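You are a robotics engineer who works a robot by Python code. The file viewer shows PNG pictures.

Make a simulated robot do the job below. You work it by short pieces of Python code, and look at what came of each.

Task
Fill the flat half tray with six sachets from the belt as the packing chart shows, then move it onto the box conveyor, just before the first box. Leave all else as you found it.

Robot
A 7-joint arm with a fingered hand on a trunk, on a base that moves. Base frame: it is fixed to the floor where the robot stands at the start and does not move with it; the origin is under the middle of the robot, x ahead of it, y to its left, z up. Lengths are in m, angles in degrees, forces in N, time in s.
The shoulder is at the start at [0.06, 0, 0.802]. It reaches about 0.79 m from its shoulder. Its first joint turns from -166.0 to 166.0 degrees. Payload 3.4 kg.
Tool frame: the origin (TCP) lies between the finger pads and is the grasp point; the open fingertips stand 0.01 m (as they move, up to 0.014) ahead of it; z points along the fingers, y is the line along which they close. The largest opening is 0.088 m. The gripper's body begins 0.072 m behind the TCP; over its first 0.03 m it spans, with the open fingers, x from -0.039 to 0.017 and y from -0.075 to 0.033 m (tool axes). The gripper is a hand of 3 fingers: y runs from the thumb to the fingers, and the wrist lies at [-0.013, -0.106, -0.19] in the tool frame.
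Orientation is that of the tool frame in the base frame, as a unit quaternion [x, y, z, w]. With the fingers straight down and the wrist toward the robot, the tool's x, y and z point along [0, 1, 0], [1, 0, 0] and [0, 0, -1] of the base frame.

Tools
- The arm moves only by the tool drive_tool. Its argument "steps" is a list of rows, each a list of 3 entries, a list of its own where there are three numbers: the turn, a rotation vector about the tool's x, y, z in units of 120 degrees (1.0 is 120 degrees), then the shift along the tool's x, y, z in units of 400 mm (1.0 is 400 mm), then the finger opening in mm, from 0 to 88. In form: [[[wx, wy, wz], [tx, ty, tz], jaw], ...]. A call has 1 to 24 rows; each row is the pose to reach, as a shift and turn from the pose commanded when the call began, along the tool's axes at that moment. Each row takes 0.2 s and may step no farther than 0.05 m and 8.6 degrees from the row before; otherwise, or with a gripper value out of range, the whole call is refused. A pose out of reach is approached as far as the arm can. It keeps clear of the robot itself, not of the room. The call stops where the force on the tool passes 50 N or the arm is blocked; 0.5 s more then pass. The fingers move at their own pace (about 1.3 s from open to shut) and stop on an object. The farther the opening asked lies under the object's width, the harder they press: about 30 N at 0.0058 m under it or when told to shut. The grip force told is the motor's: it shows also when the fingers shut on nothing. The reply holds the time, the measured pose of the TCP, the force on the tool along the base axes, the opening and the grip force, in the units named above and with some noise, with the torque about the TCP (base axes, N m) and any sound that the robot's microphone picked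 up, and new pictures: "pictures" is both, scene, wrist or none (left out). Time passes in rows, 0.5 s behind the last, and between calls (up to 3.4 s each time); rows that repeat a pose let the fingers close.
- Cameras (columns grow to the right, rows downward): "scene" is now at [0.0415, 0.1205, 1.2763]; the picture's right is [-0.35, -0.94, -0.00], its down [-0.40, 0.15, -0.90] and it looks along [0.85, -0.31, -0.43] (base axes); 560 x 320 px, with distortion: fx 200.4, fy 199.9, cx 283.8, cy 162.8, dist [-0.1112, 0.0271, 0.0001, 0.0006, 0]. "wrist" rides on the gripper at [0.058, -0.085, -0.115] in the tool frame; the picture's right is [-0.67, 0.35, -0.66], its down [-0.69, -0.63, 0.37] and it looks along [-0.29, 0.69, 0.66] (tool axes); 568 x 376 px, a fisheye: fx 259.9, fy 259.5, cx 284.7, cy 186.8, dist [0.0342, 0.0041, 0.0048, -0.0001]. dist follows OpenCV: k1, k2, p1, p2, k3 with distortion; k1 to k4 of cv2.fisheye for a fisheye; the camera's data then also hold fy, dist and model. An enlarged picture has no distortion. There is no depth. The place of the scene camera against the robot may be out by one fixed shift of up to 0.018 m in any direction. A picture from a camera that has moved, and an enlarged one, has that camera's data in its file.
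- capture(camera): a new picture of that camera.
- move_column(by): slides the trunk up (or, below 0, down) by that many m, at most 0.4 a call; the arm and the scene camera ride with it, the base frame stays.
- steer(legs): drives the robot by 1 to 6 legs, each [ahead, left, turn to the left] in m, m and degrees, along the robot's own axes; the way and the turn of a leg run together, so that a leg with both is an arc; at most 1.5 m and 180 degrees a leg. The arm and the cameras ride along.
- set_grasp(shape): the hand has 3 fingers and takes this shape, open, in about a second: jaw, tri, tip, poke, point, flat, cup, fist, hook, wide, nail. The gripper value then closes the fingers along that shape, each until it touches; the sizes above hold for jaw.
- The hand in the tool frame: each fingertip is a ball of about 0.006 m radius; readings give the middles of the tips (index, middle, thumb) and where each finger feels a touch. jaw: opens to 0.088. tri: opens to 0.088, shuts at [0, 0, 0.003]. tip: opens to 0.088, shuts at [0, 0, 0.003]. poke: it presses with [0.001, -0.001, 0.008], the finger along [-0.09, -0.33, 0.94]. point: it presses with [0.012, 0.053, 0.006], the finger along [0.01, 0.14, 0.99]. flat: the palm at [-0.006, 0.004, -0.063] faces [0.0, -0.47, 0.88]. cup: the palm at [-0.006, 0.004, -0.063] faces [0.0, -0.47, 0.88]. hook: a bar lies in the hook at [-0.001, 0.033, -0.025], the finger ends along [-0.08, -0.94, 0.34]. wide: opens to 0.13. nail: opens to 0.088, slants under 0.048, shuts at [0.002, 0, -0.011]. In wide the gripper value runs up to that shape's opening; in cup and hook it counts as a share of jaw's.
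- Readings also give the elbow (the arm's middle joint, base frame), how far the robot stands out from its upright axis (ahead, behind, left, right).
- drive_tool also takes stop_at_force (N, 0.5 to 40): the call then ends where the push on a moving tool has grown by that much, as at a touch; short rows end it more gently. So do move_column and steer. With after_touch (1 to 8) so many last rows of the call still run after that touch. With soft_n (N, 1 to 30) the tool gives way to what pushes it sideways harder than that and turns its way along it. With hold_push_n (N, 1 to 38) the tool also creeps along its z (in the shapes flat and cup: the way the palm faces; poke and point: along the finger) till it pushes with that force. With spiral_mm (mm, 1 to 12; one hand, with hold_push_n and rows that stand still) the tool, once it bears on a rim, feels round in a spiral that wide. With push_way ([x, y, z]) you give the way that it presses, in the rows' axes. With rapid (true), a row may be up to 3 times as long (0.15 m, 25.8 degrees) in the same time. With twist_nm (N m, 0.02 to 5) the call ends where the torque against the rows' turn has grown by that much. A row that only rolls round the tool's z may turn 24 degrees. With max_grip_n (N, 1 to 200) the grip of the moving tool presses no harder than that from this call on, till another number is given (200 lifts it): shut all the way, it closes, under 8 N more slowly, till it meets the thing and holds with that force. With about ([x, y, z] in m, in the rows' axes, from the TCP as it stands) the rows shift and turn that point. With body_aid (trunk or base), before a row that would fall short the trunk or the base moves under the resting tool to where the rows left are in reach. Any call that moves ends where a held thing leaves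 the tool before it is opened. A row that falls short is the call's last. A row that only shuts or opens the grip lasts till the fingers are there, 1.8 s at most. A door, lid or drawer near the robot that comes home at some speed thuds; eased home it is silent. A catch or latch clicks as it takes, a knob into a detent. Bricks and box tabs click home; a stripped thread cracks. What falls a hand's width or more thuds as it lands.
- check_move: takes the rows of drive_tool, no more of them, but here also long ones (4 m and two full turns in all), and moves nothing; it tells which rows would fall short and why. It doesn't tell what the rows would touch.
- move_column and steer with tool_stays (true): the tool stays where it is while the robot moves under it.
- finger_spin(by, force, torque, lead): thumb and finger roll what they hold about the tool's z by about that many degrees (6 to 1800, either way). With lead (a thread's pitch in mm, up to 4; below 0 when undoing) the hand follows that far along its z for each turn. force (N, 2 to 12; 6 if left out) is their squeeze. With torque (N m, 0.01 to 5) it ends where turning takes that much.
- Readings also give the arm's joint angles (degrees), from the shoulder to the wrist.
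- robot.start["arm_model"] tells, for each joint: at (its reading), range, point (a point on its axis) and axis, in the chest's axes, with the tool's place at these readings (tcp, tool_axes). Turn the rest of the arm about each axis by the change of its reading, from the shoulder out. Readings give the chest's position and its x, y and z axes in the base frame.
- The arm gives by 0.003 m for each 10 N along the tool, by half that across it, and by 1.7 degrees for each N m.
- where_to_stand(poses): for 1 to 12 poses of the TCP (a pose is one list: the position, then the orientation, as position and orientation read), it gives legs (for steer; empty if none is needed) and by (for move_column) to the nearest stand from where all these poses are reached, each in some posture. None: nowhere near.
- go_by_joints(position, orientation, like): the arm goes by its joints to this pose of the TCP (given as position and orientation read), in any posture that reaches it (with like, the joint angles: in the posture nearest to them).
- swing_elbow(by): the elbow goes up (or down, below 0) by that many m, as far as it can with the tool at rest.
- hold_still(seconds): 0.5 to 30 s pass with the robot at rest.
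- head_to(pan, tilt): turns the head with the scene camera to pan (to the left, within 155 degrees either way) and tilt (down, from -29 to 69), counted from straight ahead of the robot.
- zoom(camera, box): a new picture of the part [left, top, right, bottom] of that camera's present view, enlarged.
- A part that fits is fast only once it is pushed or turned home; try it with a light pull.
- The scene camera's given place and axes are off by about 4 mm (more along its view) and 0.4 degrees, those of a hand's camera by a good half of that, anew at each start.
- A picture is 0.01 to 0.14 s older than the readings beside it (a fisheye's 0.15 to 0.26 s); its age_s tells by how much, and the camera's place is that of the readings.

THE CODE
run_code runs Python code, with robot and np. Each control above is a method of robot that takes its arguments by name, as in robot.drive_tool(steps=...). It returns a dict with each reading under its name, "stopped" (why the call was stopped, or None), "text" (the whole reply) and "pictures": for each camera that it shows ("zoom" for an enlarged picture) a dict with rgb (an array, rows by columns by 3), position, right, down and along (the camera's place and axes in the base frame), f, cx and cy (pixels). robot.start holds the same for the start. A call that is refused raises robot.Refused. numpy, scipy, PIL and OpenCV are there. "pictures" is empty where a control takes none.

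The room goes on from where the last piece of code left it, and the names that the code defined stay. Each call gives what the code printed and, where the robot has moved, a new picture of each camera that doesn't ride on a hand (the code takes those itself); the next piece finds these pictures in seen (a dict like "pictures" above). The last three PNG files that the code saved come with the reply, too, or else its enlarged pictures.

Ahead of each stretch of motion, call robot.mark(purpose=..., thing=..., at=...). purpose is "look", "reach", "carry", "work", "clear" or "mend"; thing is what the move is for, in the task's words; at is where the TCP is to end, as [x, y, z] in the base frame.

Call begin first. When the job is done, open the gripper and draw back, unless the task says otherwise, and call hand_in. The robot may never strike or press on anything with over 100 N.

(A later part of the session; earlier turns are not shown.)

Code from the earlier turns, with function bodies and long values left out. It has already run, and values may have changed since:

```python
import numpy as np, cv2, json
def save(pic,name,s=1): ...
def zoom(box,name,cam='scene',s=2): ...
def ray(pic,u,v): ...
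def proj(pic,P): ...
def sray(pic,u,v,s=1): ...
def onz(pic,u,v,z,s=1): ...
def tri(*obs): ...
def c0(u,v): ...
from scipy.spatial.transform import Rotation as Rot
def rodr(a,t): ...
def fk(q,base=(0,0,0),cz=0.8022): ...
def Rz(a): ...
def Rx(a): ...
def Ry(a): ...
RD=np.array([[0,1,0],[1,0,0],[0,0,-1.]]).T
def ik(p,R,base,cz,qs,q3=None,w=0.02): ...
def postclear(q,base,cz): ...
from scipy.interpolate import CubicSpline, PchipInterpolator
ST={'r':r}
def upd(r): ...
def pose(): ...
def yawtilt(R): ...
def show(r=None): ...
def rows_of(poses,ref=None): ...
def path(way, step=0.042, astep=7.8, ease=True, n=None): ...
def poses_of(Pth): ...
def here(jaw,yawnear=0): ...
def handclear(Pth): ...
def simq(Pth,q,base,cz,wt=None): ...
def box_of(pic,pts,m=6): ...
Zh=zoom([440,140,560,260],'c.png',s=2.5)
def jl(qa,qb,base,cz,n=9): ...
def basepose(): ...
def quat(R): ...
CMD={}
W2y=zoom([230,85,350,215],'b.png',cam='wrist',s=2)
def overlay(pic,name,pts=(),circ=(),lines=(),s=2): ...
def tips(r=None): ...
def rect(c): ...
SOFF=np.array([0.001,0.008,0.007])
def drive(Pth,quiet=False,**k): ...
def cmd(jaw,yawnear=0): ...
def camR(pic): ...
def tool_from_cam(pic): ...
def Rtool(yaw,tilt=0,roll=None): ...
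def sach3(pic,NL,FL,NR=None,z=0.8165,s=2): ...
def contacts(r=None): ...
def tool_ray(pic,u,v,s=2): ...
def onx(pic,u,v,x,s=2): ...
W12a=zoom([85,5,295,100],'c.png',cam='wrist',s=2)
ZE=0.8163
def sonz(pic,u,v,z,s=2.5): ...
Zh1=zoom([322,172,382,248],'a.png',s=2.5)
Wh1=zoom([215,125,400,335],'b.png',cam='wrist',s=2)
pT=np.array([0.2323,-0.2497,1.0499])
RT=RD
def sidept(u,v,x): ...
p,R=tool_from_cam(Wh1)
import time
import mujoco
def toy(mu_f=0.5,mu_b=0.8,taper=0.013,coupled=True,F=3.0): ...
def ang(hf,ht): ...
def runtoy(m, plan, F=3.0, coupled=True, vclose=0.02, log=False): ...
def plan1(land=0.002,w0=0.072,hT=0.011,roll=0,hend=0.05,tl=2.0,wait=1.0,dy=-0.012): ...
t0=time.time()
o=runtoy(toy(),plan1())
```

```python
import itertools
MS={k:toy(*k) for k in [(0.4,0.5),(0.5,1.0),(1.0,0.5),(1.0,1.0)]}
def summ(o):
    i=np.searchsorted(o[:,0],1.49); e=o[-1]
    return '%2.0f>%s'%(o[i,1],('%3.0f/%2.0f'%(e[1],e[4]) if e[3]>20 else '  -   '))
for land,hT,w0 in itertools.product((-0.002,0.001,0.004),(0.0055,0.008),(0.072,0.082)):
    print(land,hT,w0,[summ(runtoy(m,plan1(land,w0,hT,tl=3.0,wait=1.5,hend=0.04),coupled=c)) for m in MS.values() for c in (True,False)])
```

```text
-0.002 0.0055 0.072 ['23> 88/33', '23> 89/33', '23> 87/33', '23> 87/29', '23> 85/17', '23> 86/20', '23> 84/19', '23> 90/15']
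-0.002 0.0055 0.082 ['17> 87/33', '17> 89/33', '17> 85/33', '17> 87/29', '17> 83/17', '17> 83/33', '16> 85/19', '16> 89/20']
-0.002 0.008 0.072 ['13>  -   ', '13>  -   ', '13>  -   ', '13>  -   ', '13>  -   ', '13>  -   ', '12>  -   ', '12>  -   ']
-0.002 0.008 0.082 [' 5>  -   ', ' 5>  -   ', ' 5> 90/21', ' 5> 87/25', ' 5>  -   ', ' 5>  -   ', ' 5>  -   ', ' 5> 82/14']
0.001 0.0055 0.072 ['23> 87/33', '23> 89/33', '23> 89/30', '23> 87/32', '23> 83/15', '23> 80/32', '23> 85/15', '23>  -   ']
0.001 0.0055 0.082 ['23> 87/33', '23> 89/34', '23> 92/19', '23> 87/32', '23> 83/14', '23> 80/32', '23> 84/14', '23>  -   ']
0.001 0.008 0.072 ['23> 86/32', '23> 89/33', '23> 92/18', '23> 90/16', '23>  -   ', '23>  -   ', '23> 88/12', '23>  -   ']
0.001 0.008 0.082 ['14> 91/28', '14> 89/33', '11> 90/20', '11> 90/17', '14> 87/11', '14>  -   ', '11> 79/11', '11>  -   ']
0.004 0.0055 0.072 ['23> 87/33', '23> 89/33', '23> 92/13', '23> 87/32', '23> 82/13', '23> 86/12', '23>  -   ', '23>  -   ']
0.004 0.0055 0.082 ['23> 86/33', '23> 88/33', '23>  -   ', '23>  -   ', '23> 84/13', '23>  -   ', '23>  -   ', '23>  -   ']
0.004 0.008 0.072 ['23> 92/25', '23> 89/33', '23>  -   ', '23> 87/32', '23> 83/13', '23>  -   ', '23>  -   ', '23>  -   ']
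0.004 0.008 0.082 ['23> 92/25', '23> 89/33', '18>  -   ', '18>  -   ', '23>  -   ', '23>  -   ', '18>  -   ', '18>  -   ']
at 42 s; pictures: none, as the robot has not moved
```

```python
import os; print(os.cpu_count())
def runtoy(m,plan,F=3.0,coupled=True,vclose=0.02,every=0.25,dyerr=0,dzerr=0):
    d=mujoco.MjData(m); P=np.array(plan,float); P[:,1]+=dyerr; P[:,2]+=dzerr; T=np.cumsum(P[:,0]); hf=ht=P[0,4]/2
    d.qpos[7:10]=[P[0,1],P[0,2],-np.radians(P[0,3])]; d.qpos[10:12]=ang(hf,ht); out=[]
    dt=0.005; ts=np.arange(0,T[-1],dt); Y,Z,RO,W=[np.interp(ts,T,P[:,k]) for k in (1,2,3,4)]; RO=-np.radians(RO); ne=int(every/dt)
    import math
    for i in range(len(ts)):
        w=W[i]; af=d.actuator_force; ff=-af[3]/0.069; ft=-af[4]/0.074; lo=-vclose/2 if w<0.001 else -0.04
        if coupled: hf=ht=hf+min(max((w/2-hf)*30,((ff+ft)/2-F)*0.01,lo),0.04)*dt
        else:
            hf+=min(max((w/2-hf)*30,(ff-F)*0.01,lo),0.04)*dt; ht+=min(max((w/2-ht)*30,(ft-F)*0.01,lo),0.04)*dt
        d.ctrl[:]=(Y[i],Z[i],RO[i],math.asin((hf-0.021)/0.069),math.asin((ht-0.015)/0.074)); mujoco.mj_step(m,d,5)
        if i%ne==0 or i==len(ts)-1:
            Rm=d.xmat[1].reshape(3,3); th=np.degrees(np.arctan2(Rm[2,1],Rm[1,1])); top=d.xpos[1]+Rm[:,1]*0.0365; foot=d.xpos[1]-Rm[:,1]*0.0365
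            out.append([ts[i],th,foot[1]*1e3,foot[2]*1e3,np.linalg.norm(top[1:]-d.qpos[7:9])*1e3,(hf+ht)*1e3,ff,ft,d.qpos[8]*1e3,np.degrees(np.arctan2(Rm[1,0],Rm[0,0]))])
    return np.array(out)
def tipz(w): # how far the tips stand below the TCP at opening w (toy rods)
    a,b=ang(w/2,w/2); return 0.069*np.cos(a)-0.064,0.074*np.cos(b)-0.069
def row(dur,yT,hT,roll,w,cmdw=None):
    # place the thumb tip at (yT,hT) for opening w
    zt=tipz(w)[1]; c,s=np.cos(np.radians(roll)),np.sin(np.radians(roll)); a=-(w/2+0.006)
    return (dur,yT-(a*c-zt*s),hT-(-a*s-zt*c),roll,w if cmdw is None else cmdw)
def plan2(land=0.0,w0=0.074,h0=0.0055,stages=((1.0,0.0,0.012,8,0.05),(1.0,0.0,0.02,15,0.035),(1.5,0.0,0.038,0,0.012))):
    P=[row(0,land,0.03,0,w0),row(1.0,land,h0,0,w0),row(0.3,land,h0,0,w0)]
    for du,y,h,ro,w in stages: P.append(row(du,land+y,h,ro,w,w-0.003))
    l=list(P[-1]); l[0]=0.01; l[4]=0; P.append(tuple(l)); l[0]=1.2; P.append(tuple(l)); l[0]=0.7; l[2]+=0.06; P.append(tuple(l)); l[0]=0.3; P.append(tuple(l))
    return P
MS={k:toy(*k) for k in [(0.4,0.5),(0.7,1.0),(1.0,0.5),(1.0,1.0)]}
def summ(o):
    e=o[-1]; return ('%3.0f/%2.0f'%(e[1],e[4]) if e[3]>20 else '  -   ')
t0=time.time()
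V={'a':((1.0,0.0,0.012,8,0.05),(1.0,0.0,0.02,15,0.035),(1.5,0.0,0.038,0,0.012)),
   'b':((1.0,0.0,0.006,0,0.045),(1.0,0.0,0.02,0,0.03),(1.5,0.0,0.038,0,0.012)),
   'c':((0.6,0.0,0.006,0,0.058),(0.8,0.0,0.02,14,0.048),(1.0,0.0,0.024,25,0.032),(1.5,0.0,0.04,10,0.012)),
   'd':((0.6,0.0,0.006,0,0.058),(0.8,0.002,0.016,10,0.048),(1.0,0.004,0.02,20,0.03),(1.5,0.004,0.04,10,0.012))}
for k,s in V.items():
    for land in (-0.003,0,0.003):
        print(k,land,[summ(runtoy(m,plan2(land,stages=s),coupled=c)) for m in MS.values() for c in (True,False)])
print(time.time()-t0)
print(runtoy(MS[(1.0,1.0)],plan2(0,stages=V['d'])).round(1))
```

```text
2
a -0.003 [' 90/33', ' 91/33', ' 87/33', ' 90/32', ' 86/31', ' 88/31', ' 85/29', ' 81/29']
a 0 [' 90/33', ' 91/32', ' 87/33', ' 90/32', ' 87/32', ' 89/32', ' 87/31', ' 90/32']
a 0.003 [' 89/33', ' 91/32', ' 87/33', ' 90/32', ' 87/32', ' 89/31', ' 85/29', ' 87/31']
b -0.003 [' 90/33', ' 91/33', ' 87/33', ' 90/32', ' 86/31', ' 89/31', ' 86/28', ' 80/29']
b 0 [' 90/33', ' 91/33', ' 87/31', ' 81/28', ' 85/28', ' 80/29', ' 86/26', ' 79/25']
b 0.003 [' 90/33', ' 91/32', ' 85/29', ' 81/29', ' 84/23', ' 79/26', ' 81/22', ' 78/24']
c -0.003 [' 78/21', ' 80/23', ' 76/29', ' 75/27', ' 74/24', ' 70/25', ' 74/24', ' 71/26']
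c 0 [' 78/21', ' 79/24', ' 74/27', ' 72/26', ' 72/23', ' 68/24', ' 73/23', ' 68/24']
c 0.003 [' 77/22', ' 79/24', ' 74/23', ' 72/24', ' 72/23', ' 67/24', ' 71/22', ' 67/24']
d -0.003 [' 79/32', ' 81/32', ' 77/32', ' 80/32', ' 77/32', ' 80/31', ' 77/31', ' 80/31']
d 0 [' 79/32', ' 81/32', ' 77/32', ' 80/32', ' 77/31', ' 80/30', ' 77/30', ' 80/30']
d 0.003 [' 80/32', ' 81/32', ' 77/32', ' 80/32', ' 74/29', ' 78/28', ' 74/28', ' 76/28']
45.74746084213257
[[  0.   -0.    0.    6.   39.5  74.   -0.   -0.   31.7  -0. ]
 [  0.2   0.   -0.    6.   36.3  74.   -0.   -0.   26.3  -0. ]
 [  0.5  -0.    0.    6.   33.2  74.   -0.   -0.   20.2  -0. ]
 [  0.8   1.6  -0.2   5.6  30.5  74.    0.    0.4  14.1   0. ]
 [  1.   23.3   0.3   0.3  31.6  74.    0.    1.3   9.    0. ]
 [  1.2  23.4   0.3   0.2  31.9  74.   -0.    1.4   8.6   0. ]
 [  1.5  23.4   0.3   0.2  33.5  68.6  -0.    1.6   9.2   0. ]
 [  1.8  23.7   0.2   0.3  35.3  63.2   3.5   2.1   9.9   0. ]
 [  2.   24.1  -3.1   0.3  34.5  61.8   2.5   2.4  10.7   0. ]
 [  2.2  24.1  -4.6   0.3  33.2  57.7   2.1   2.1  12.2   0.1]
 [  2.5  24.5  -5.8   0.3  32.1  52.9   2.1   2.3  13.9   0.2]
 [  2.8  25.3  -7.1   0.3  30.9  47.7   1.9   1.8  15.7   0.2]
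 [  3.   25.9  -9.1   0.2  30.2  42.6   2.1   2.2  16.4   0.2]
 [  3.2  26.4 -10.9   0.2  29.8  38.4   2.1   2.3  17.    0.3]
 [  3.5  27.1 -12.5   0.2  29.7  34.4   2.    2.5  17.7   0.3]
 [  3.8  28.1 -13.8   0.3  29.7  30.6   1.9   2.6  18.6   0.3]
 [  4.   33.  -14.    0.3  29.1  26.5   1.4   2.9  22.5   0.2]
 [  4.2  38.3 -13.7   0.2  28.6  22.3   1.1   3.2  26.3   0.2]
 [  4.5  44.1 -11.7   0.2  28.7  18.2   1.7   3.1  30.4   0.2]
 [  4.8  51.   -9.6   0.2  28.2  15.2   1.6   3.1  34.4   0.2]
 [  5.   58.8  -6.1   0.2  27.8  12.1   1.5   3.2  38.5   0.2]
 [  5.2  71.5   3.    0.6  29.2   8.3   1.6   2.3  42.2   0.1]
 [  5.5  72.1   3.5   0.6  29.4   6.7   2.7   3.2  42.3   0.2]
 [  5.8  72.9   4.1   0.5  29.4   6.5   2.8   3.2  42.3   0.2]
 [  6.   73.6   4.6   0.5  29.5   6.5   2.8   3.2  42.3   0.2]
 [  6.2  74.2   5.    0.4  29.6   6.4   2.8   3.2  42.3   0.2]
 [  6.5  74.8   5.5   5.2  29.6   6.4   2.8   3.2  47.2   0.2]
 [  6.8  75.4   5.9  26.5  29.7   6.3   2.8   3.2  68.5   0.2]
 [  7.   76.    6.2  47.9  29.7   6.3   2.8   3.2  90.    0.2]
 [  7.2  76.5   6.6  60.3  29.8   6.3   2.8   3.2 102.3   0.2]
 [  7.4  76.8   6.8  60.3  29.9   6.3   2.8   3.1 102.3   0.2]]
at 42 s; pictures: none, as the robot has not moved
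```

```python
def Rtool(yaw,tilt=0,roll=0): return Rz(yaw)@RD@Ry(tilt)@Rx(roll)
def ytr(R):
    e=Rot.from_matrix(RD.T@R).as_euler('ZYX',degrees=True); return -e[0],e[1],e[2]
assert np.allclose(ytr(Rtool(30,10,5)),(30,10,5))
yawtilt=ytr
def path(way,step=0.042,astep=7.8,ease=True,n=None):
    W=np.array(way,float)
    def cost(a,b):
        ang=Rot.from_matrix(Rtool(*a[3:6]).T@Rtool(*b[3:6])).magnitude()*180/np.pi
        return max(np.linalg.norm(b[:3]-a[:3])/step,ang/astep,1e-6)
    s=np.r_[0,np.cumsum([cost(W[i],W[i+1]) for i in range(len(W)-1)])]
    f=PchipInterpolator(s,W); D=f(np.linspace(0,s[-1],400))
    c=np.r_[0,np.cumsum([cost(D[i],D[i+1]) for i in range(len(D)-1)])]
    if n is None: n=int(np.ceil(c[-1]+(1.0 if ease else 0)))
    wts=np.ones(n)
    if ease and n>=4: wts[0]=0.55; wts[-1]=0.45
    t=np.cumsum(wts)/wts.sum()*c[-1]
    return np.array([np.interp(t,c,D[:,k]) for k in range(7)]).T
def poses_of(Pth): return [(np.array(w[:3]),Rtool(*w[3:6]),w[6]) for w in Pth]
def cmd(jaw,yawnear=0):
    y,t,ro=ytr(CMD['R']); y=(y-yawnear+180)%360-180+yawnear
    return [*CMD['p'],y,t,ro,jaw]
def simq(Pth,q=None):
    base,cz=basepose(); q=np.array(q if q is not None else ST['r']['joint angles'],float); out=[]
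    for p,R,_ in poses_of(Pth):
        for it in range(8):
            pp,RR,P,A=fk(q,base,cz)
            J=np.vstack([np.cross(A,pp-P).T,A.T]); e=np.r_[p-pp,Rot.from_matrix(R@RR.T).as_rotvec()]
            q=q+np.degrees(np.linalg.pinv(J)@e)*(0.5 if it<4 else 1)
        out.append(q.copy())
    return np.array(out)
def preview(Pth,every=3):
    base,cz=basepose(); Q=simq(Pth)
    for i in sorted(set(list(range(0,len(Q),every))+[len(Q)-1])): print('   ',i+1,np.array(Pth[i][:6]).round(3),Q[i].round(0),fk(Q[i],base,cz)[2][3].round(2),postclear(Q[i],base,cz))
    print(robot.check_move(steps=rows_of(poses_of(Pth[:24]),(CMD['p'],CMD['R'])))['text'][:300])
POST=np.array([0.378,0.126])
CMD['p'],CMD['R']=tool_from_cam(Wh1); print(CMD['p'],ytr(CMD['R']))
Pth=path([cmd(88),[0.675,0.10,0.905,72,0,0,78],[0.652,0.215,0.862,88,0,0,71],[0.650,0.2235,0.845,88.8,0,0,71]])
preview(Pth)
```

```text
[ 0.7009 -0.0739  0.9351] (np.float64(40.63902422940168), np.float64(0.014743674732425178), np.float64(0.13390809600937753))
    1 [ 0.698 -0.053  0.933 44.805  0.012  0.11 ] [-87. -47. -32. 140. -41.  50.  30.] [ 0.5  -0.42  1.13] [0.367 0.34  0.337 0.27 ]
    4 [ 0.681  0.065  0.913 66.429  0.001  0.007] [-115.  -27.  -52.  128.  -31.   35.   13.] [ 0.56 -0.33  1.17] [0.367 0.292 0.285 0.22 ]
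    7 [ 0.659  0.182  0.882 83.892  0.     0.   ] [-178.  -24. -106.  108.  -22.   30.   -4.] [ 0.6  -0.22  1.16] [0.367 0.266 0.264 0.197]
    9 [ 0.65   0.224  0.845 88.8    0.     0.   ] [-195.  -33. -118.  101.  -31.   28.   -2.] [ 0.63 -0.18  1.14] [0.358 0.262 0.261 0.194]
would fall short: row 7, 8, 9 (row 7: joint 1 at its end (1 is at the shoulder); short by 0.025 m and 3.0 degrees; another posture of the arm reaches the last pose; with body_aid the robot looks for a place from which the rows are in reach)
fingertips at the last pose, as now bent (base frame): [[0.
at 42 s; pictures: scene
```

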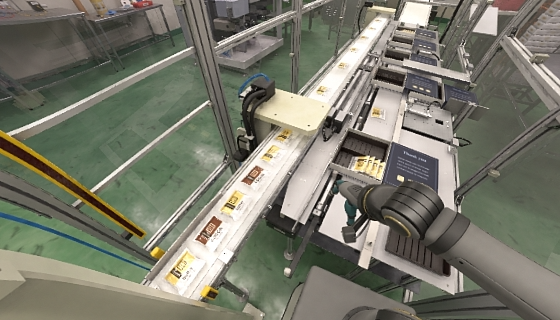

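```python
def jl(qa,qb,n=9):
    base,cz=basepose()
    for t in np.linspace(0,1,n):
        q=qa+(qb-qa)*t; p,R,P,A=fk(q,base,cz)
        print('  ',p.round(3),np.round(ytr(R),0),'el',P[3].round(2),postclear(q,base,cz))
bB,cz=basepose(); qn=np.array(ST['r']['joint angles'])
pg=np.array([0.650,0.222,0.858])
q,e=ik(pg,Rtool(88.8),bB,cz,np.array([-65,15,0,105,0,30,-20.]),0); print(q.round(0),e); jl(qn,q)
qp,e=ik(np.array([0.765,-0.39,0.83]),Rtool(-93,0,12),bB,cz,np.array([25,0,0,125,0,60,70.]),0); print(qp.round(0),e); jl(q,qp)
```

```text
[-64.  18.   0. 101.  30.  30. -46.] 0.00012531893825946906
   [ 0.703 -0.074  0.934] [40.  0.  0.] el [ 0.48 -0.43  1.12] [0.367 0.351 0.349 0.282]
   [ 0.7   -0.048  0.945] [47. -2.  1.] el [ 0.48 -0.4   1.15] [0.367 0.333 0.332 0.266]
   [ 0.696 -0.016  0.951] [53. -4.  2.] el [ 0.48 -0.36  1.17] [0.367 0.313 0.313 0.248]
   [0.69  0.021 0.951] [60. -5.  3.] el [ 0.48 -0.33  1.18] [0.367 0.294 0.294 0.229]
   [0.683 0.062 0.943] [67. -6.  4.] el [ 0.49 -0.29  1.19] [0.367 0.277 0.277 0.213]
   [0.676 0.103 0.93 ] [73. -5.  4.] el [ 0.49 -0.25  1.19] [0.367 0.262 0.265 0.201]
   [0.667 0.145 0.91 ] [79. -4.  3.] el [ 0.51 -0.21  1.19] [0.339 0.249 0.259 0.194]
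   [0.658 0.185 0.886] [85. -2.  2.] el [ 0.52 -0.18  1.18] [0.311 0.24  0.259 0.193]
   [0.65  0.222 0.858] [89. -0.  0.] el [ 0.54 -0.14  1.17] [0.289 0.235 0.26  0.194]
[ 17.  -6.   0. 132. -31.  52.  96.] 8.21442231776058e-05
   [0.65  0.222 0.858] [89. -0.  0.] el [ 0.54 -0.14  1.17] [0.289 0.235 0.26  0.194]
   [0.715 0.159 0.851] [69.  5.  6.] el [ 0.55 -0.17  1.17] [0.312 0.281 0.318 0.25 ]
   [0.767 0.088 0.845] [47.  8. 12.] el [ 0.55 -0.19  1.18] [0.332 0.318 0.369 0.305]
   [0.805 0.01  0.84 ] [24.  8. 18.] el [ 0.55 -0.2   1.18] [0.349 0.345 0.417 0.361]
   [ 0.828 -0.071  0.835] [ 1.  6. 22.] el [ 0.54 -0.22  1.19] [0.362 0.362 0.458 0.418]
   [ 0.835 -0.154  0.831] [-23.   3.  23.] el [ 0.53 -0.24  1.19] [0.367 0.37  0.493 0.474]
   [ 0.828 -0.237  0.829] [-46.   0.  22.] el [ 0.52 -0.24  1.19] [0.367 0.375 0.523 0.527]
   [ 0.804 -0.317  0.828] [-70.  -1.  18.] el [ 0.51 -0.25  1.19] [0.367 0.375 0.546 0.576]
   [ 0.765 -0.39   0.83 ] [-93.  -0.  12.] el [ 0.5  -0.25  1.19] [0.367 0.371 0.563 0.617]
at 42 s; pictures: none, as the robot has not moved
```

```python
def gbj(pg,R,q):
    r=upd(robot.go_by_joints(position=list(map(float,pg)),orientation=quat(R),like=list(map(float,q)))); CMD['p'],CMD['R']=np.array(pg,float),R; show(); return r
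r=gbj(pg,Rtool(88.8),q)
r=drive(np.array([[0.650,0.2235,0.850,88.8,0,0,71],[0.650,0.2245,0.842,88.8,0,0,71]]))
```

```text
t 44.2 stopped None p [0.6504 0.2229 0.8585] yaw/tilt/roll [88.7  0.2  0.1] F [-0.1, -0.2, 0.1] T [0.06, -0.01, 0.0] w 0.088 g 0.0
  q [-63.6, 18.3, 0.3, 100.4, 29.7, 30.3, -46.1] elbow [0.5371, -0.1455, 1.1675] base [0.429, -0.2506, 0.5] chest [0.4265, -0.2476, 0.9305] tips [[0.0051, 0.0485, 0.0021], [-0.0086, 0.0496, 0.0028], [0.0004, -0.0495, 0.0006]]
t 45.2 stopped None p [0.6496 0.2249 0.8415] yaw/tilt/roll [88.7  0.2  0. ] F [0.0, 0.4, -0.5] T [-0.05, 0.0, 0.0] w 0.0734 g 2.6
  q [-62.7, 20.1, 1.5, 101.1, 31.2, 27.8, -48.0] elbow [0.5404, -0.1373, 1.1637] base [0.429, -0.2506, 0.5] chest [0.4265, -0.2476, 0.9305] tips [[0.0056, 0.0391, 0.0047], [-0.0093, 0.0416, 0.0035], [0.0001, -0.0418, 0.0022]]
   {"joints allow a turn about the tool's z of": [50.0, -90.0]}
  err [-0.4  0.4 -0.5]
at 45 s; pictures: scene
```

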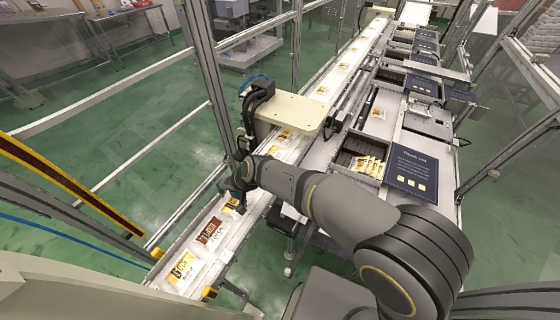

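```python
WB=[170,120,390,370]
Wa=zoom(WB,'a.png',cam='wrist',s=2); print(tool_from_cam(Wa)[0],np.round(ytr(tool_from_cam(Wa)[1]),1))
def sach_lines(c,yaw,z=ZE):
    R=Rz(yaw); cs=[np.array([c[0],c[1],z])+R@[a*0.0467,b*0.0365,0] for a,b in ((-1,1),(-1,-1),(1,-1),(1,1))]
    return [(cs[i],cs[(i+1)%4]) for i in range(4)]
overlay(Wa,'a.png',circ=[(t,0.006) for t in tips()],lines=sach_lines((0.650,0.2175),-1.2))
S=robot.capture(camera='scene')['pictures']['scene']
Za=zoom(box_of(S,[[0.58,0.15,0.81],[0.72,0.28,0.81],[0.58,0.28,0.87],[0.72,0.15,0.87]],4),'b.png',s=2.5)
```

```text
[0.6483 0.2256 0.8426] [88.8  0.   0. ]
at 45 s; pictures: a.png, b.png
```

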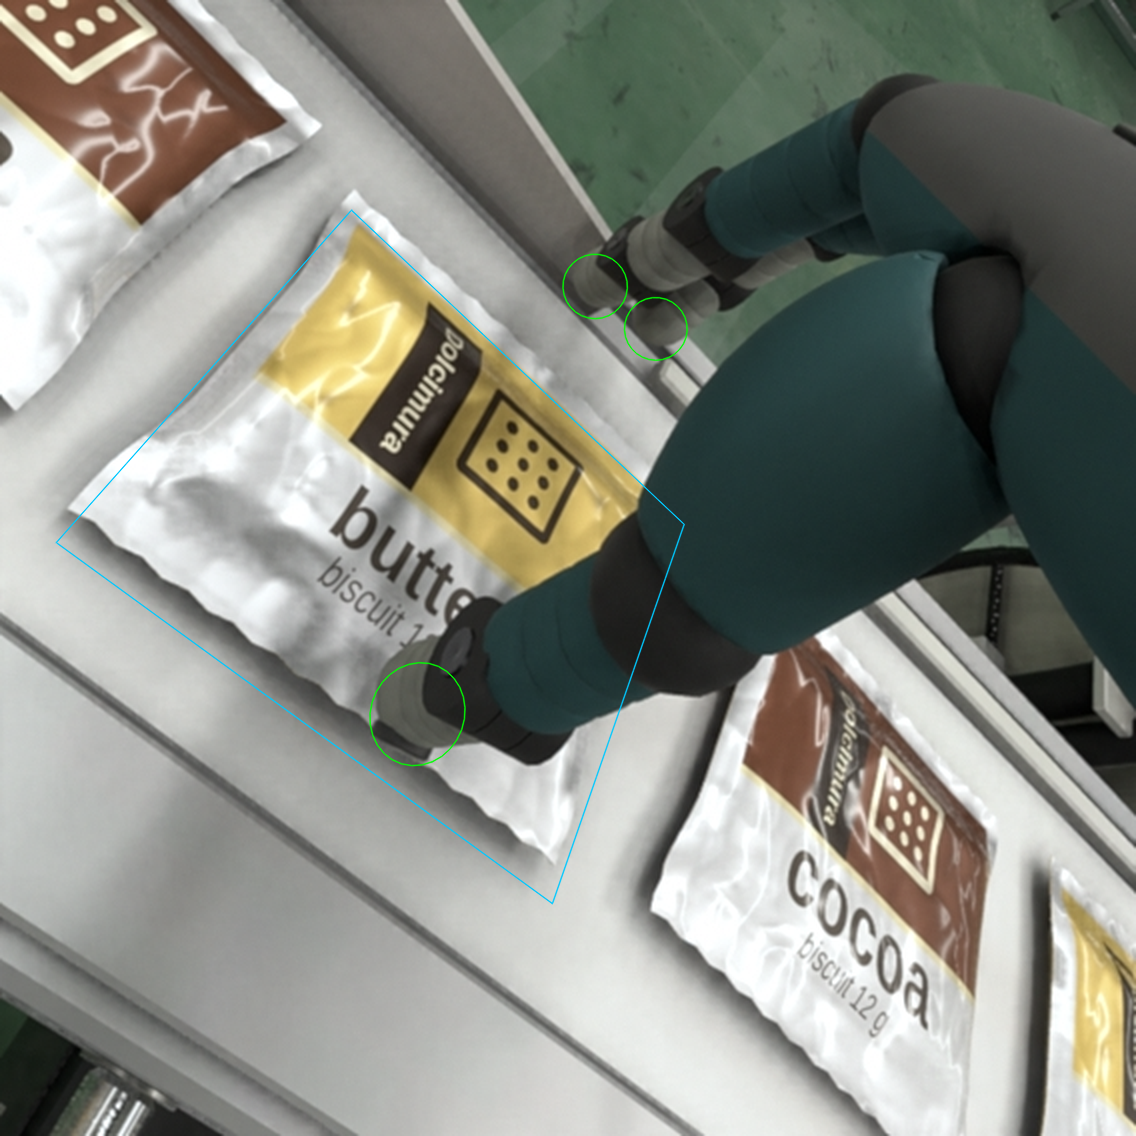

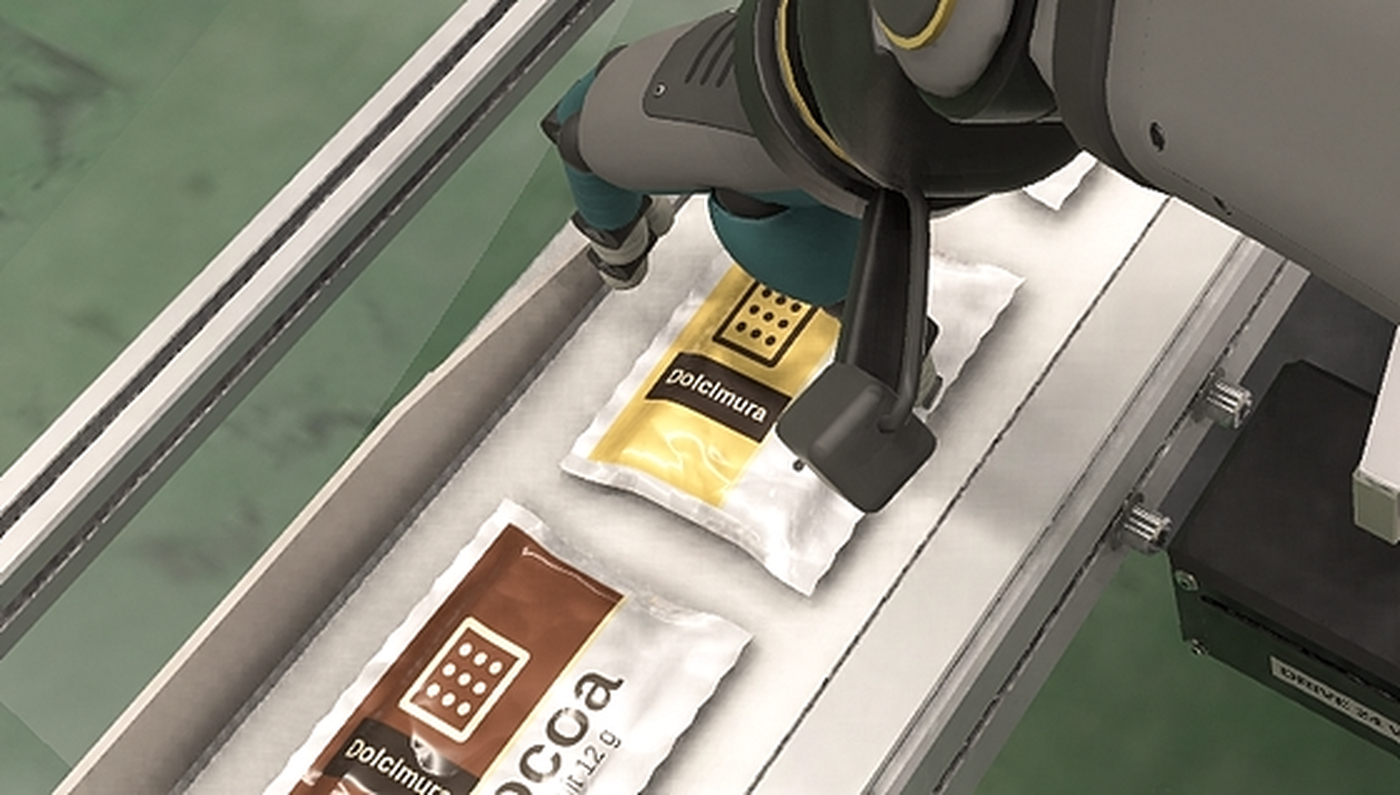

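```python
def sachY(pic,NL,NR,FR,z=ZE,s=2):
    a,b,c=[onz(pic,*uv,z,s) for uv in (NL,NR,FR)]; e=c-b; w=a-b
    print('foot mid',((b+c)/2).round(4),'yaw',np.degrees(np.arctan2(e[1],e[0])).round(1),np.degrees(np.arctan2(-w[0],w[1])).round(1),'size',np.linalg.norm(e).round(4),np.linalg.norm(w).round(4),'centre',((a+c)/2).round(4))
for z in (0.8163,0.818,0.8195): sachY(Wa,(355,190),(68,508),(553,864),z)
print(tri((Wa,68,508,2),(W12a,112,524,2)),tri((Wa,553,864,2),(W12a,556,677,2)),tri((Wa,355,190,2),(W12a,107,308,2)),tri((Wa,355,190,2),(W2y,511,201,2)),tri((Wa,68,508,2),(W2y,836,550,2)),tri((Wa,523,464,2),(W2y,740,130,2)))
print(tips())
```

```text
foot mid [0.6473 0.1855 0.8163] yaw -0.9 -1.1 size 0.0928 0.0729 centre [0.648  0.2219 0.8163]
foot mid [0.6466 0.1849 0.818 ] yaw -0.9 -1.1 size 0.0917 0.072 centre [0.6473 0.2209 0.818 ]
foot mid [0.646  0.1845 0.8195] yaw -0.9 -1.1 size 0.0907 0.0712 centre [0.6467 0.2201 0.8195]
(array([0.6018, 0.1881, 0.8104]), [0.0004, 0.0004]) (array([0.6966, 0.1859, 0.8124]), [0.0, 0.0]) (array([0.6034, 0.2668, 0.807 ]), [0.0002, 0.0002]) (array([0.6015, 0.2567, 0.8171]), [0.0014, 0.0014]) (array([0.6006, 0.1858, 0.8159]), [0.0006, 0.0006]) (array([0.6535, 0.2321, 0.8233]), [0.0011, 0.0011])
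[array([0.6448, 0.2641, 0.8368]), array([0.6598, 0.2663, 0.838 ]), array([0.6486, 0.1831, 0.8393])]
at 45 s; pictures: none, as the robot has not moved
```

```python
robot.mark(purpose="reach",thing="butter sachet (1)",at=[0.650,0.2265,0.8192])
Pth=np.array([[0.650,0.2265,z,89,0,ro,71] for z,ro in ((0.836,-1),(0.830,-2),(0.826,-2),(0.823,-2),(0.821,-2),(0.8192,-2),(0.8192,-2))])
r=drive(Pth); contacts()
Wb=zoom(WB,'a.png',cam='wrist',s=2)
SB=box_of(S,[[0.58,0.15,0.81],[0.72,0.28,0.81],[0.58,0.28,0.87],[0.72,0.15,0.87]],4)
Za=zoom(SB,'b.png',s=2)
```

```text
t 47.2 stopped None p [0.6502 0.2259 0.8201] yaw/tilt/roll [88.9 -0.1 -1.7] F [0.0, -0.8, 4.1] T [-0.14, 0.02, -0.01] w 0.0716 g 5.2
  q [-59.4, 22.0, 5.3, 103.6, 36.2, 22.6, -54.5] elbow [0.5492, -0.136, 1.1587] base [0.429, -0.2506, 0.5] chest [0.4264, -0.2479, 0.9305] tips [[0.0048, 0.0418, 0.0044], [-0.0092, 0.0384, 0.003], [0.0002, -0.0401, 0.0022]]
   {'touch': [[0.005, 0.0357, -0.0034], None, [0.0012, -0.0395, 0.0071]], "joints allow a turn about the tool's z of": [40.0, -100.0]}
  err [ 0.2 -0.6  0.9]
   index [0.0048, 0.0418, 0.0044] [0.005, 0.0357, -0.0034] [ 0.2 -6.1 -7.8]
   middle [-0.0092, 0.0384, 0.003] None None
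   thumb [0.0002, -0.0401, 0.0022] [0.0012, -0.0395, 0.0071] [1.  0.6 4.9]
at 47 s; pictures: scene, a.png, b.png
```

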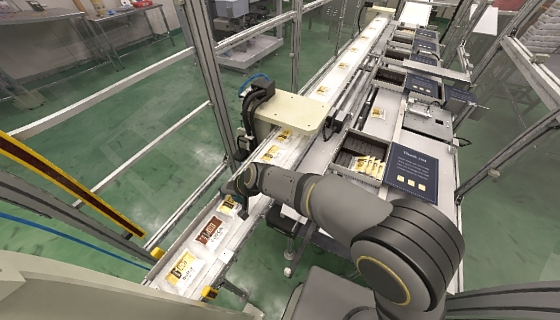

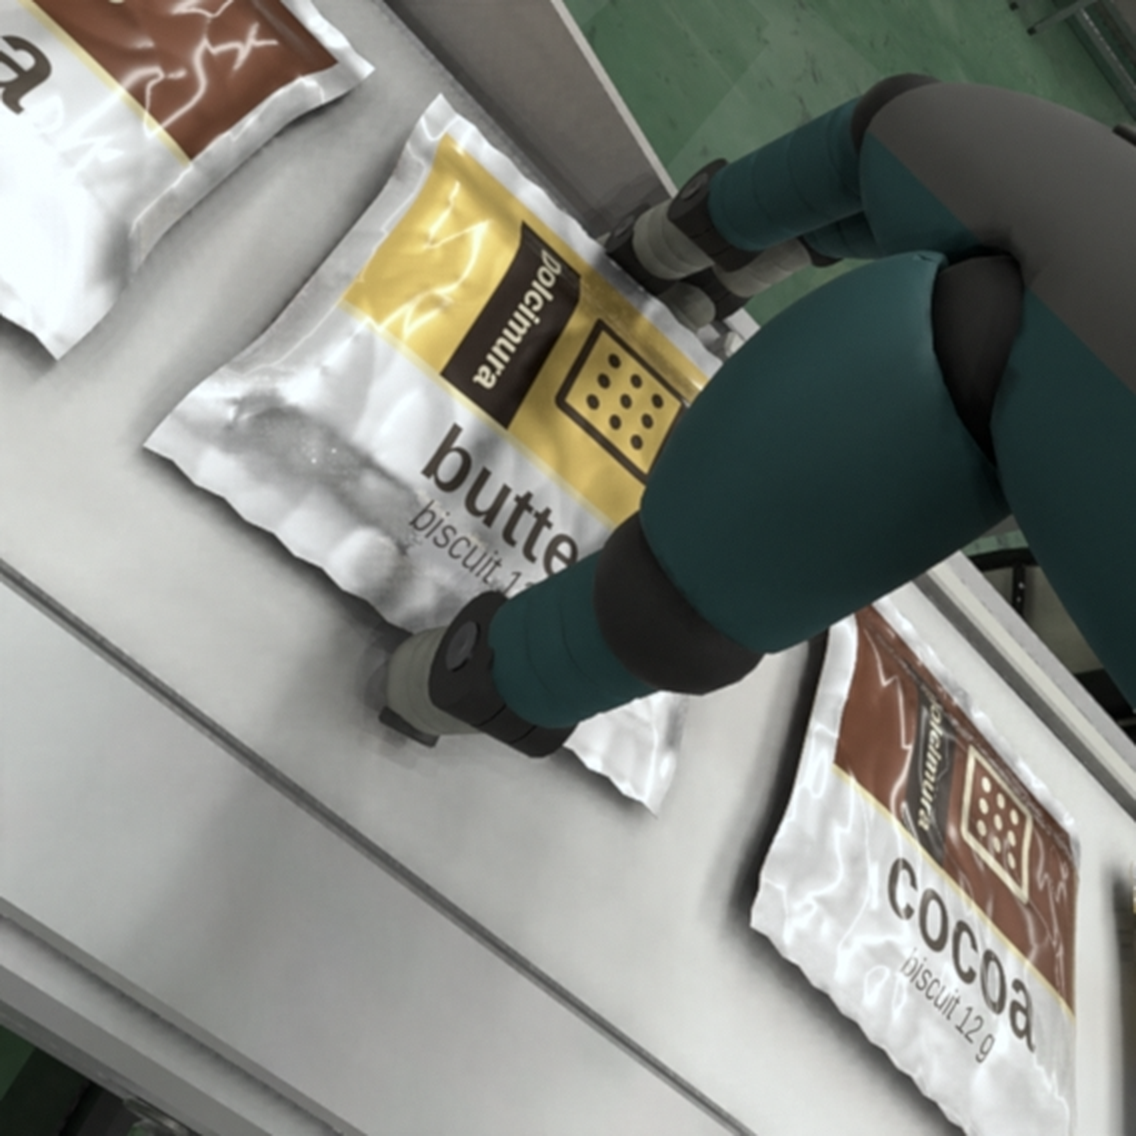

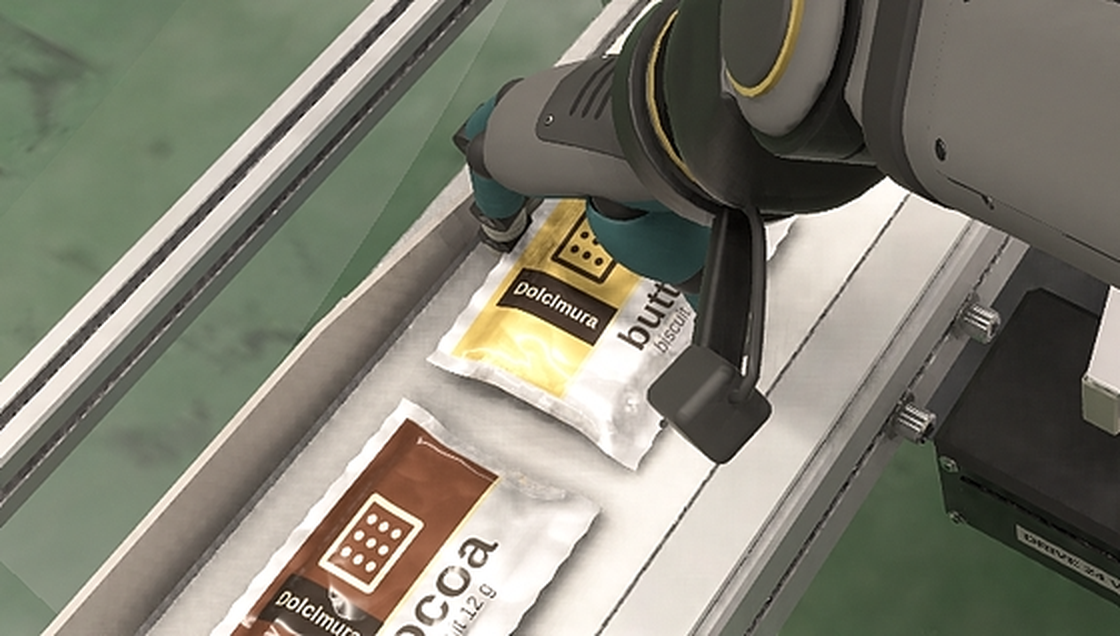

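```python
robot.mark(purpose="work",thing="butter sachet (1)",at=[0.650,0.215,0.85])
Pth=np.array([[0.650,0.2265-dy,z,89,0,ro,w] for dy,z,ro,w in ((0.001,0.8197,-1.5,67),(0.003,0.8203,-1,63),(0.005,0.821,0,59),(0.0065,0.8215,1,56),(0.0065,0.8215,1,56))])
r=drive(Pth,max_grip_n=6); contacts()
Za=zoom(SB,'b.png',s=2)
Wb=zoom(WB,'a.png',cam='wrist',s=2)
```

```text
t 48.8 stopped None p [0.6504 0.2205 0.8213] yaw/tilt/roll [88.7 -0.2  1. ] F [-0.5, 0.7, 2.9] T [-0.06, -0.01, -0.01] w 0.0679 g 4.7
  q [-62.2, 21.7, 2.2, 102.6, 31.8, 25.6, -49.6] elbow [0.5448, -0.1343, 1.1614] base [0.429, -0.2506, 0.5] chest [0.4264, -0.2476, 0.9305] tips [[0.0054, 0.0401, 0.0051], [-0.0094, 0.0357, 0.0034], [0.0002, -0.0356, 0.0026]]
   {'touch': [[0.0048, 0.0332, -0.0039], None, [0.0002, -0.0324, 0.0067]], "joints allow a turn about the tool's z of": [40.0, -100.0]}
  err [ 0.4  0.5 -0.2]
   index [0.0054, 0.0401, 0.0051] [0.0048, 0.0332, -0.0039] [-0.6 -6.9 -9. ]
   middle [-0.0094, 0.0357, 0.0034] None None
   thumb [0.0002, -0.0356, 0.0026] [0.0002, -0.0324, 0.0067] [0.  3.2 4.1]
at 49 s; pictures: scene, b.png, a.png
```

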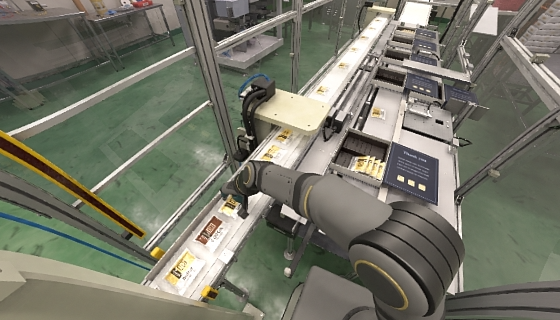

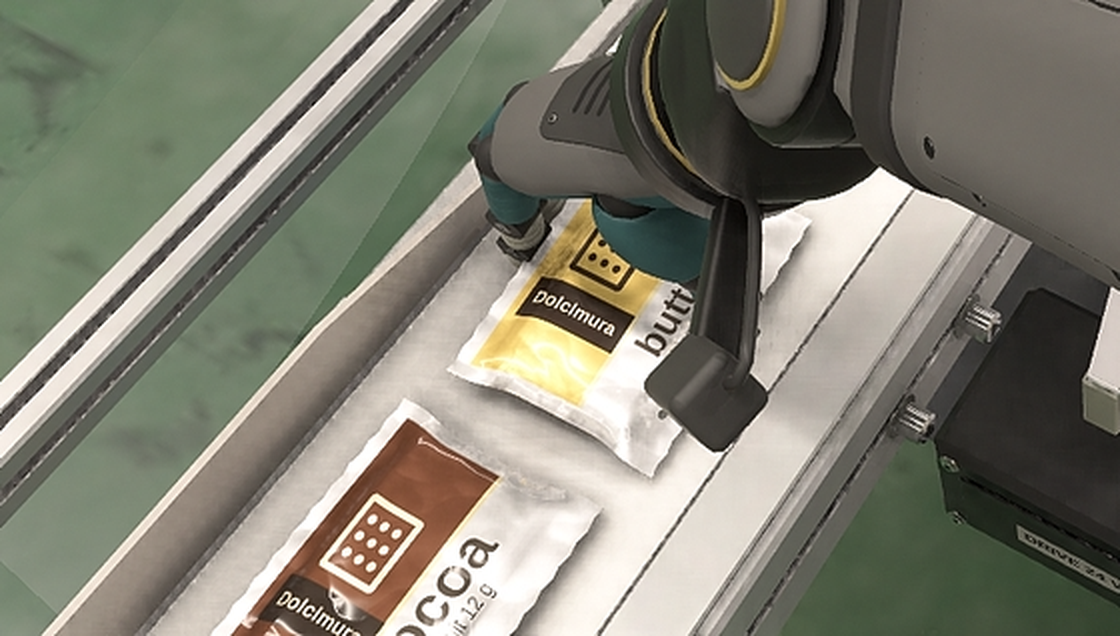

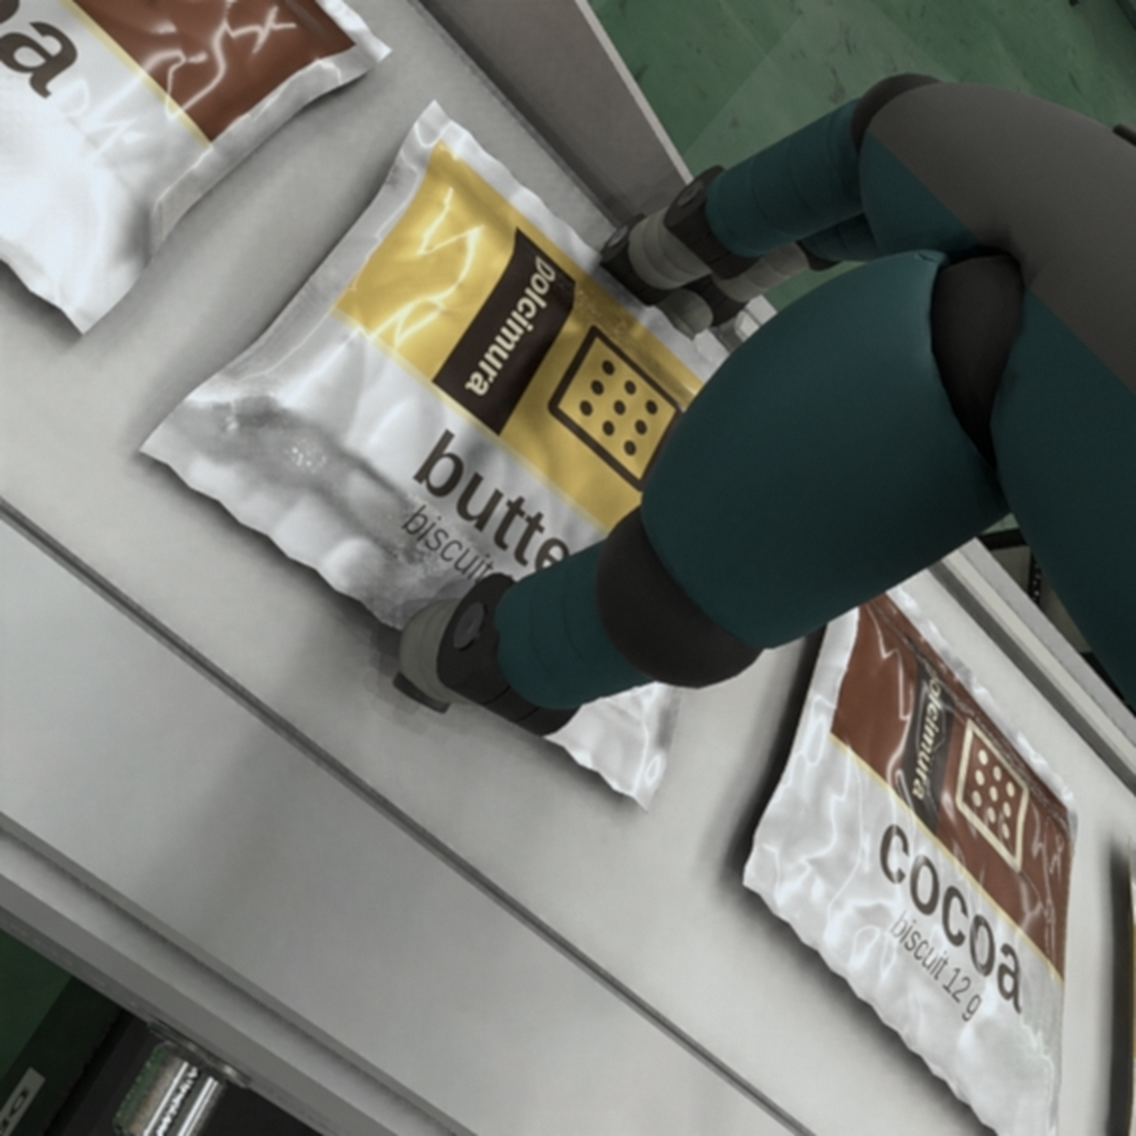

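```python
Pth=np.array([[0.650,y,z,89,0,ro,w] for y,z,ro,w in ((0.2225,0.8215,0.5,70),(0.2255,0.821,-0.5,75),(0.2262,0.8203,-1.5,75),(0.2262,0.8195,-2,75),(0.2262,0.8195,-2,75))])
r=drive(Pth); contacts()
Za=zoom(SB,'b.png',s=2)
Wb=zoom(WB,'a.png',cam='wrist',s=2)
```

```text
t 50.4 stopped None p [0.6502 0.2265 0.8207] yaw/tilt/roll [89.   0.  -1.7] F [-1.4, 3.0, 4.8] T [-0.21, 0.03, -0.04] w 0.0757 g 0.0
  q [-58.9, 21.9, 5.8, 103.6, 36.4, 22.7, -54.9] elbow [0.5513, -0.1339, 1.1614] base [0.429, -0.2506, 0.5] chest [0.4263, -0.2476, 0.9305] tips [[0.0054, 0.0401, 0.0051], [-0.0093, 0.0392, 0.0032], [0.0, -0.039, 0.0032]]
   {'touch': [[0.0059, 0.0297, -0.0155], None, [0.0027, -0.0419, 0.0092]], "joints allow a turn about the tool's z of": [40.0, -100.0]}
  err [0.2 0.3 1.2]
   index [0.0054, 0.0401, 0.0051] [0.0059, 0.0297, -0.0155] [  0.5 -10.4 -20.6]
   middle [-0.0093, 0.0392, 0.0032] None None
   thumb [0.0, -0.039, 0.0032] [0.0027, -0.0419, 0.0092] [ 2.7 -2.9  6. ]
at 50 s; pictures: scene, b.png, a.png
```

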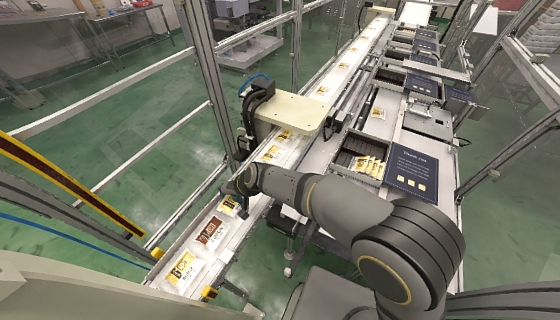

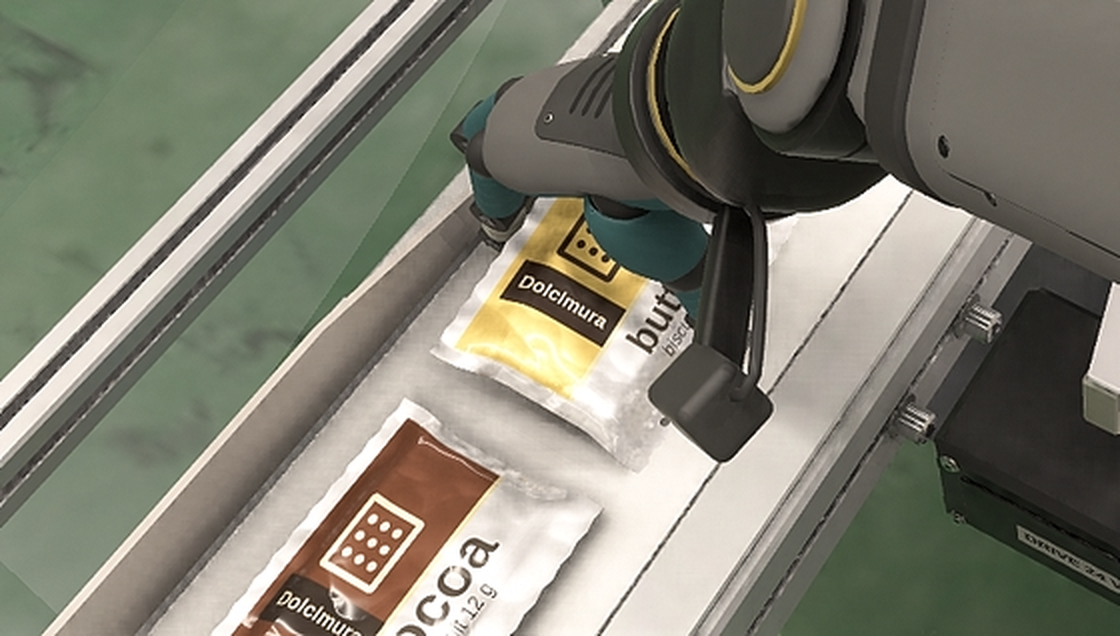

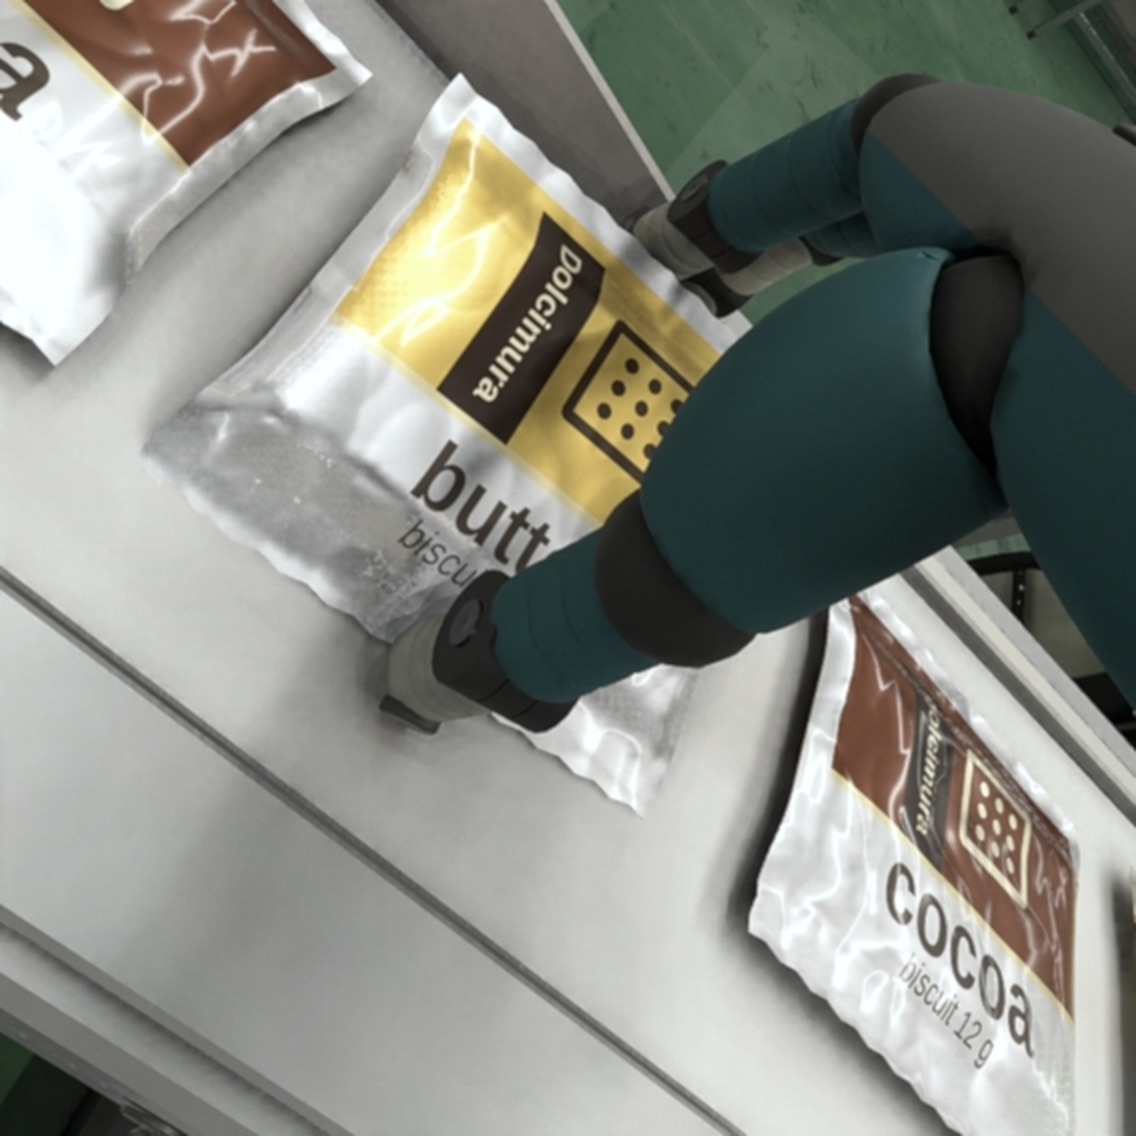

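```python
ZB=0.810
def flip_row(foot,yaw,yT,hT,roll,w,cw=None,tilt=0):
    # foot: middle of the name-end edge (xy); thumb tip at yT inboard of it and hT over the belt
    R=Rtool(yaw,tilt,roll); e=np.array([np.cos(np.radians(yaw)),np.sin(np.radians(yaw)),0])
    T=np.array([foot[0],foot[1],ZB+hT])+e*yT
    return [*(T-R@[0,-(w/2+0.006),0.003]),yaw,tilt,roll,(w if cw is None else cw)*1000]
ft=(0.6493,0.1875)
Pth=np.array([flip_row(ft,89,0,h,ro,w,w-0.003) for h,ro,w in ((0.0075,-1,0.064),(0.009,0.5,0.060),(0.0105,2,0.056),(0.012,3.5,0.052),(0.0135,5,0.048),(0.0135,5,0.048))]); print(Pth)
r=drive(Pth,max_grip_n=6); contacts()
Za=zoom(SB,'b.png',s=2)
Wb=zoom(WB,'a.png',cam='wrist',s=2)
```

```text
[[ 0.65    0.2254  0.8212 89.      0.     -1.     61.    ]
 [ 0.6499  0.2235  0.8217 89.      0.      0.5    57.    ]
 [ 0.6499  0.2216  0.8223 89.      0.      2.     53.    ]
 [ 0.6499  0.2196  0.823  89.      0.      3.5    49.    ]
 [ 0.6498  0.2176  0.8239 89.      0.      5.     45.    ]
 [ 0.6498  0.2176  0.8239 89.      0.      5.     45.    ]]
t 52.2 stopped stopped in row 6: the held thing left the tool; the commanded pose is now the measured one p [0.6505 0.2171 0.8242] yaw/tilt/roll [88.9 -0.3  5. ] F [-0.3, -0.9, 0.5] T [-0.01, 0.02, -0.03] w 0.0651 g 4.8
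  q [-65.8, 22.6, -1.4, 99.3, 25.5, 30.7, -42.7] elbow [0.5396, -0.1303, 1.1612] base [0.429, -0.2506, 0.5] chest [0.4265, -0.2476, 0.9305] tips [[0.0049, 0.0399, 0.004], [-0.0097, 0.0335, 0.0029], [-0.0001, -0.0329, 0.0035]]
   {"joints allow a turn about the tool's z of": [50.0, -90.0], 'stopped in row 6': 'the held thing left the tool; the commanded pose is now the measured one'}
  err [ 0.7 -0.5  0.3]
   index [0.0049, 0.0399, 0.004] None None
   middle [-0.0097, 0.0335, 0.0029] None None
   thumb [-0.0001, -0.0329, 0.0035] None None
at 52 s; pictures: scene, b.png, a.png
```

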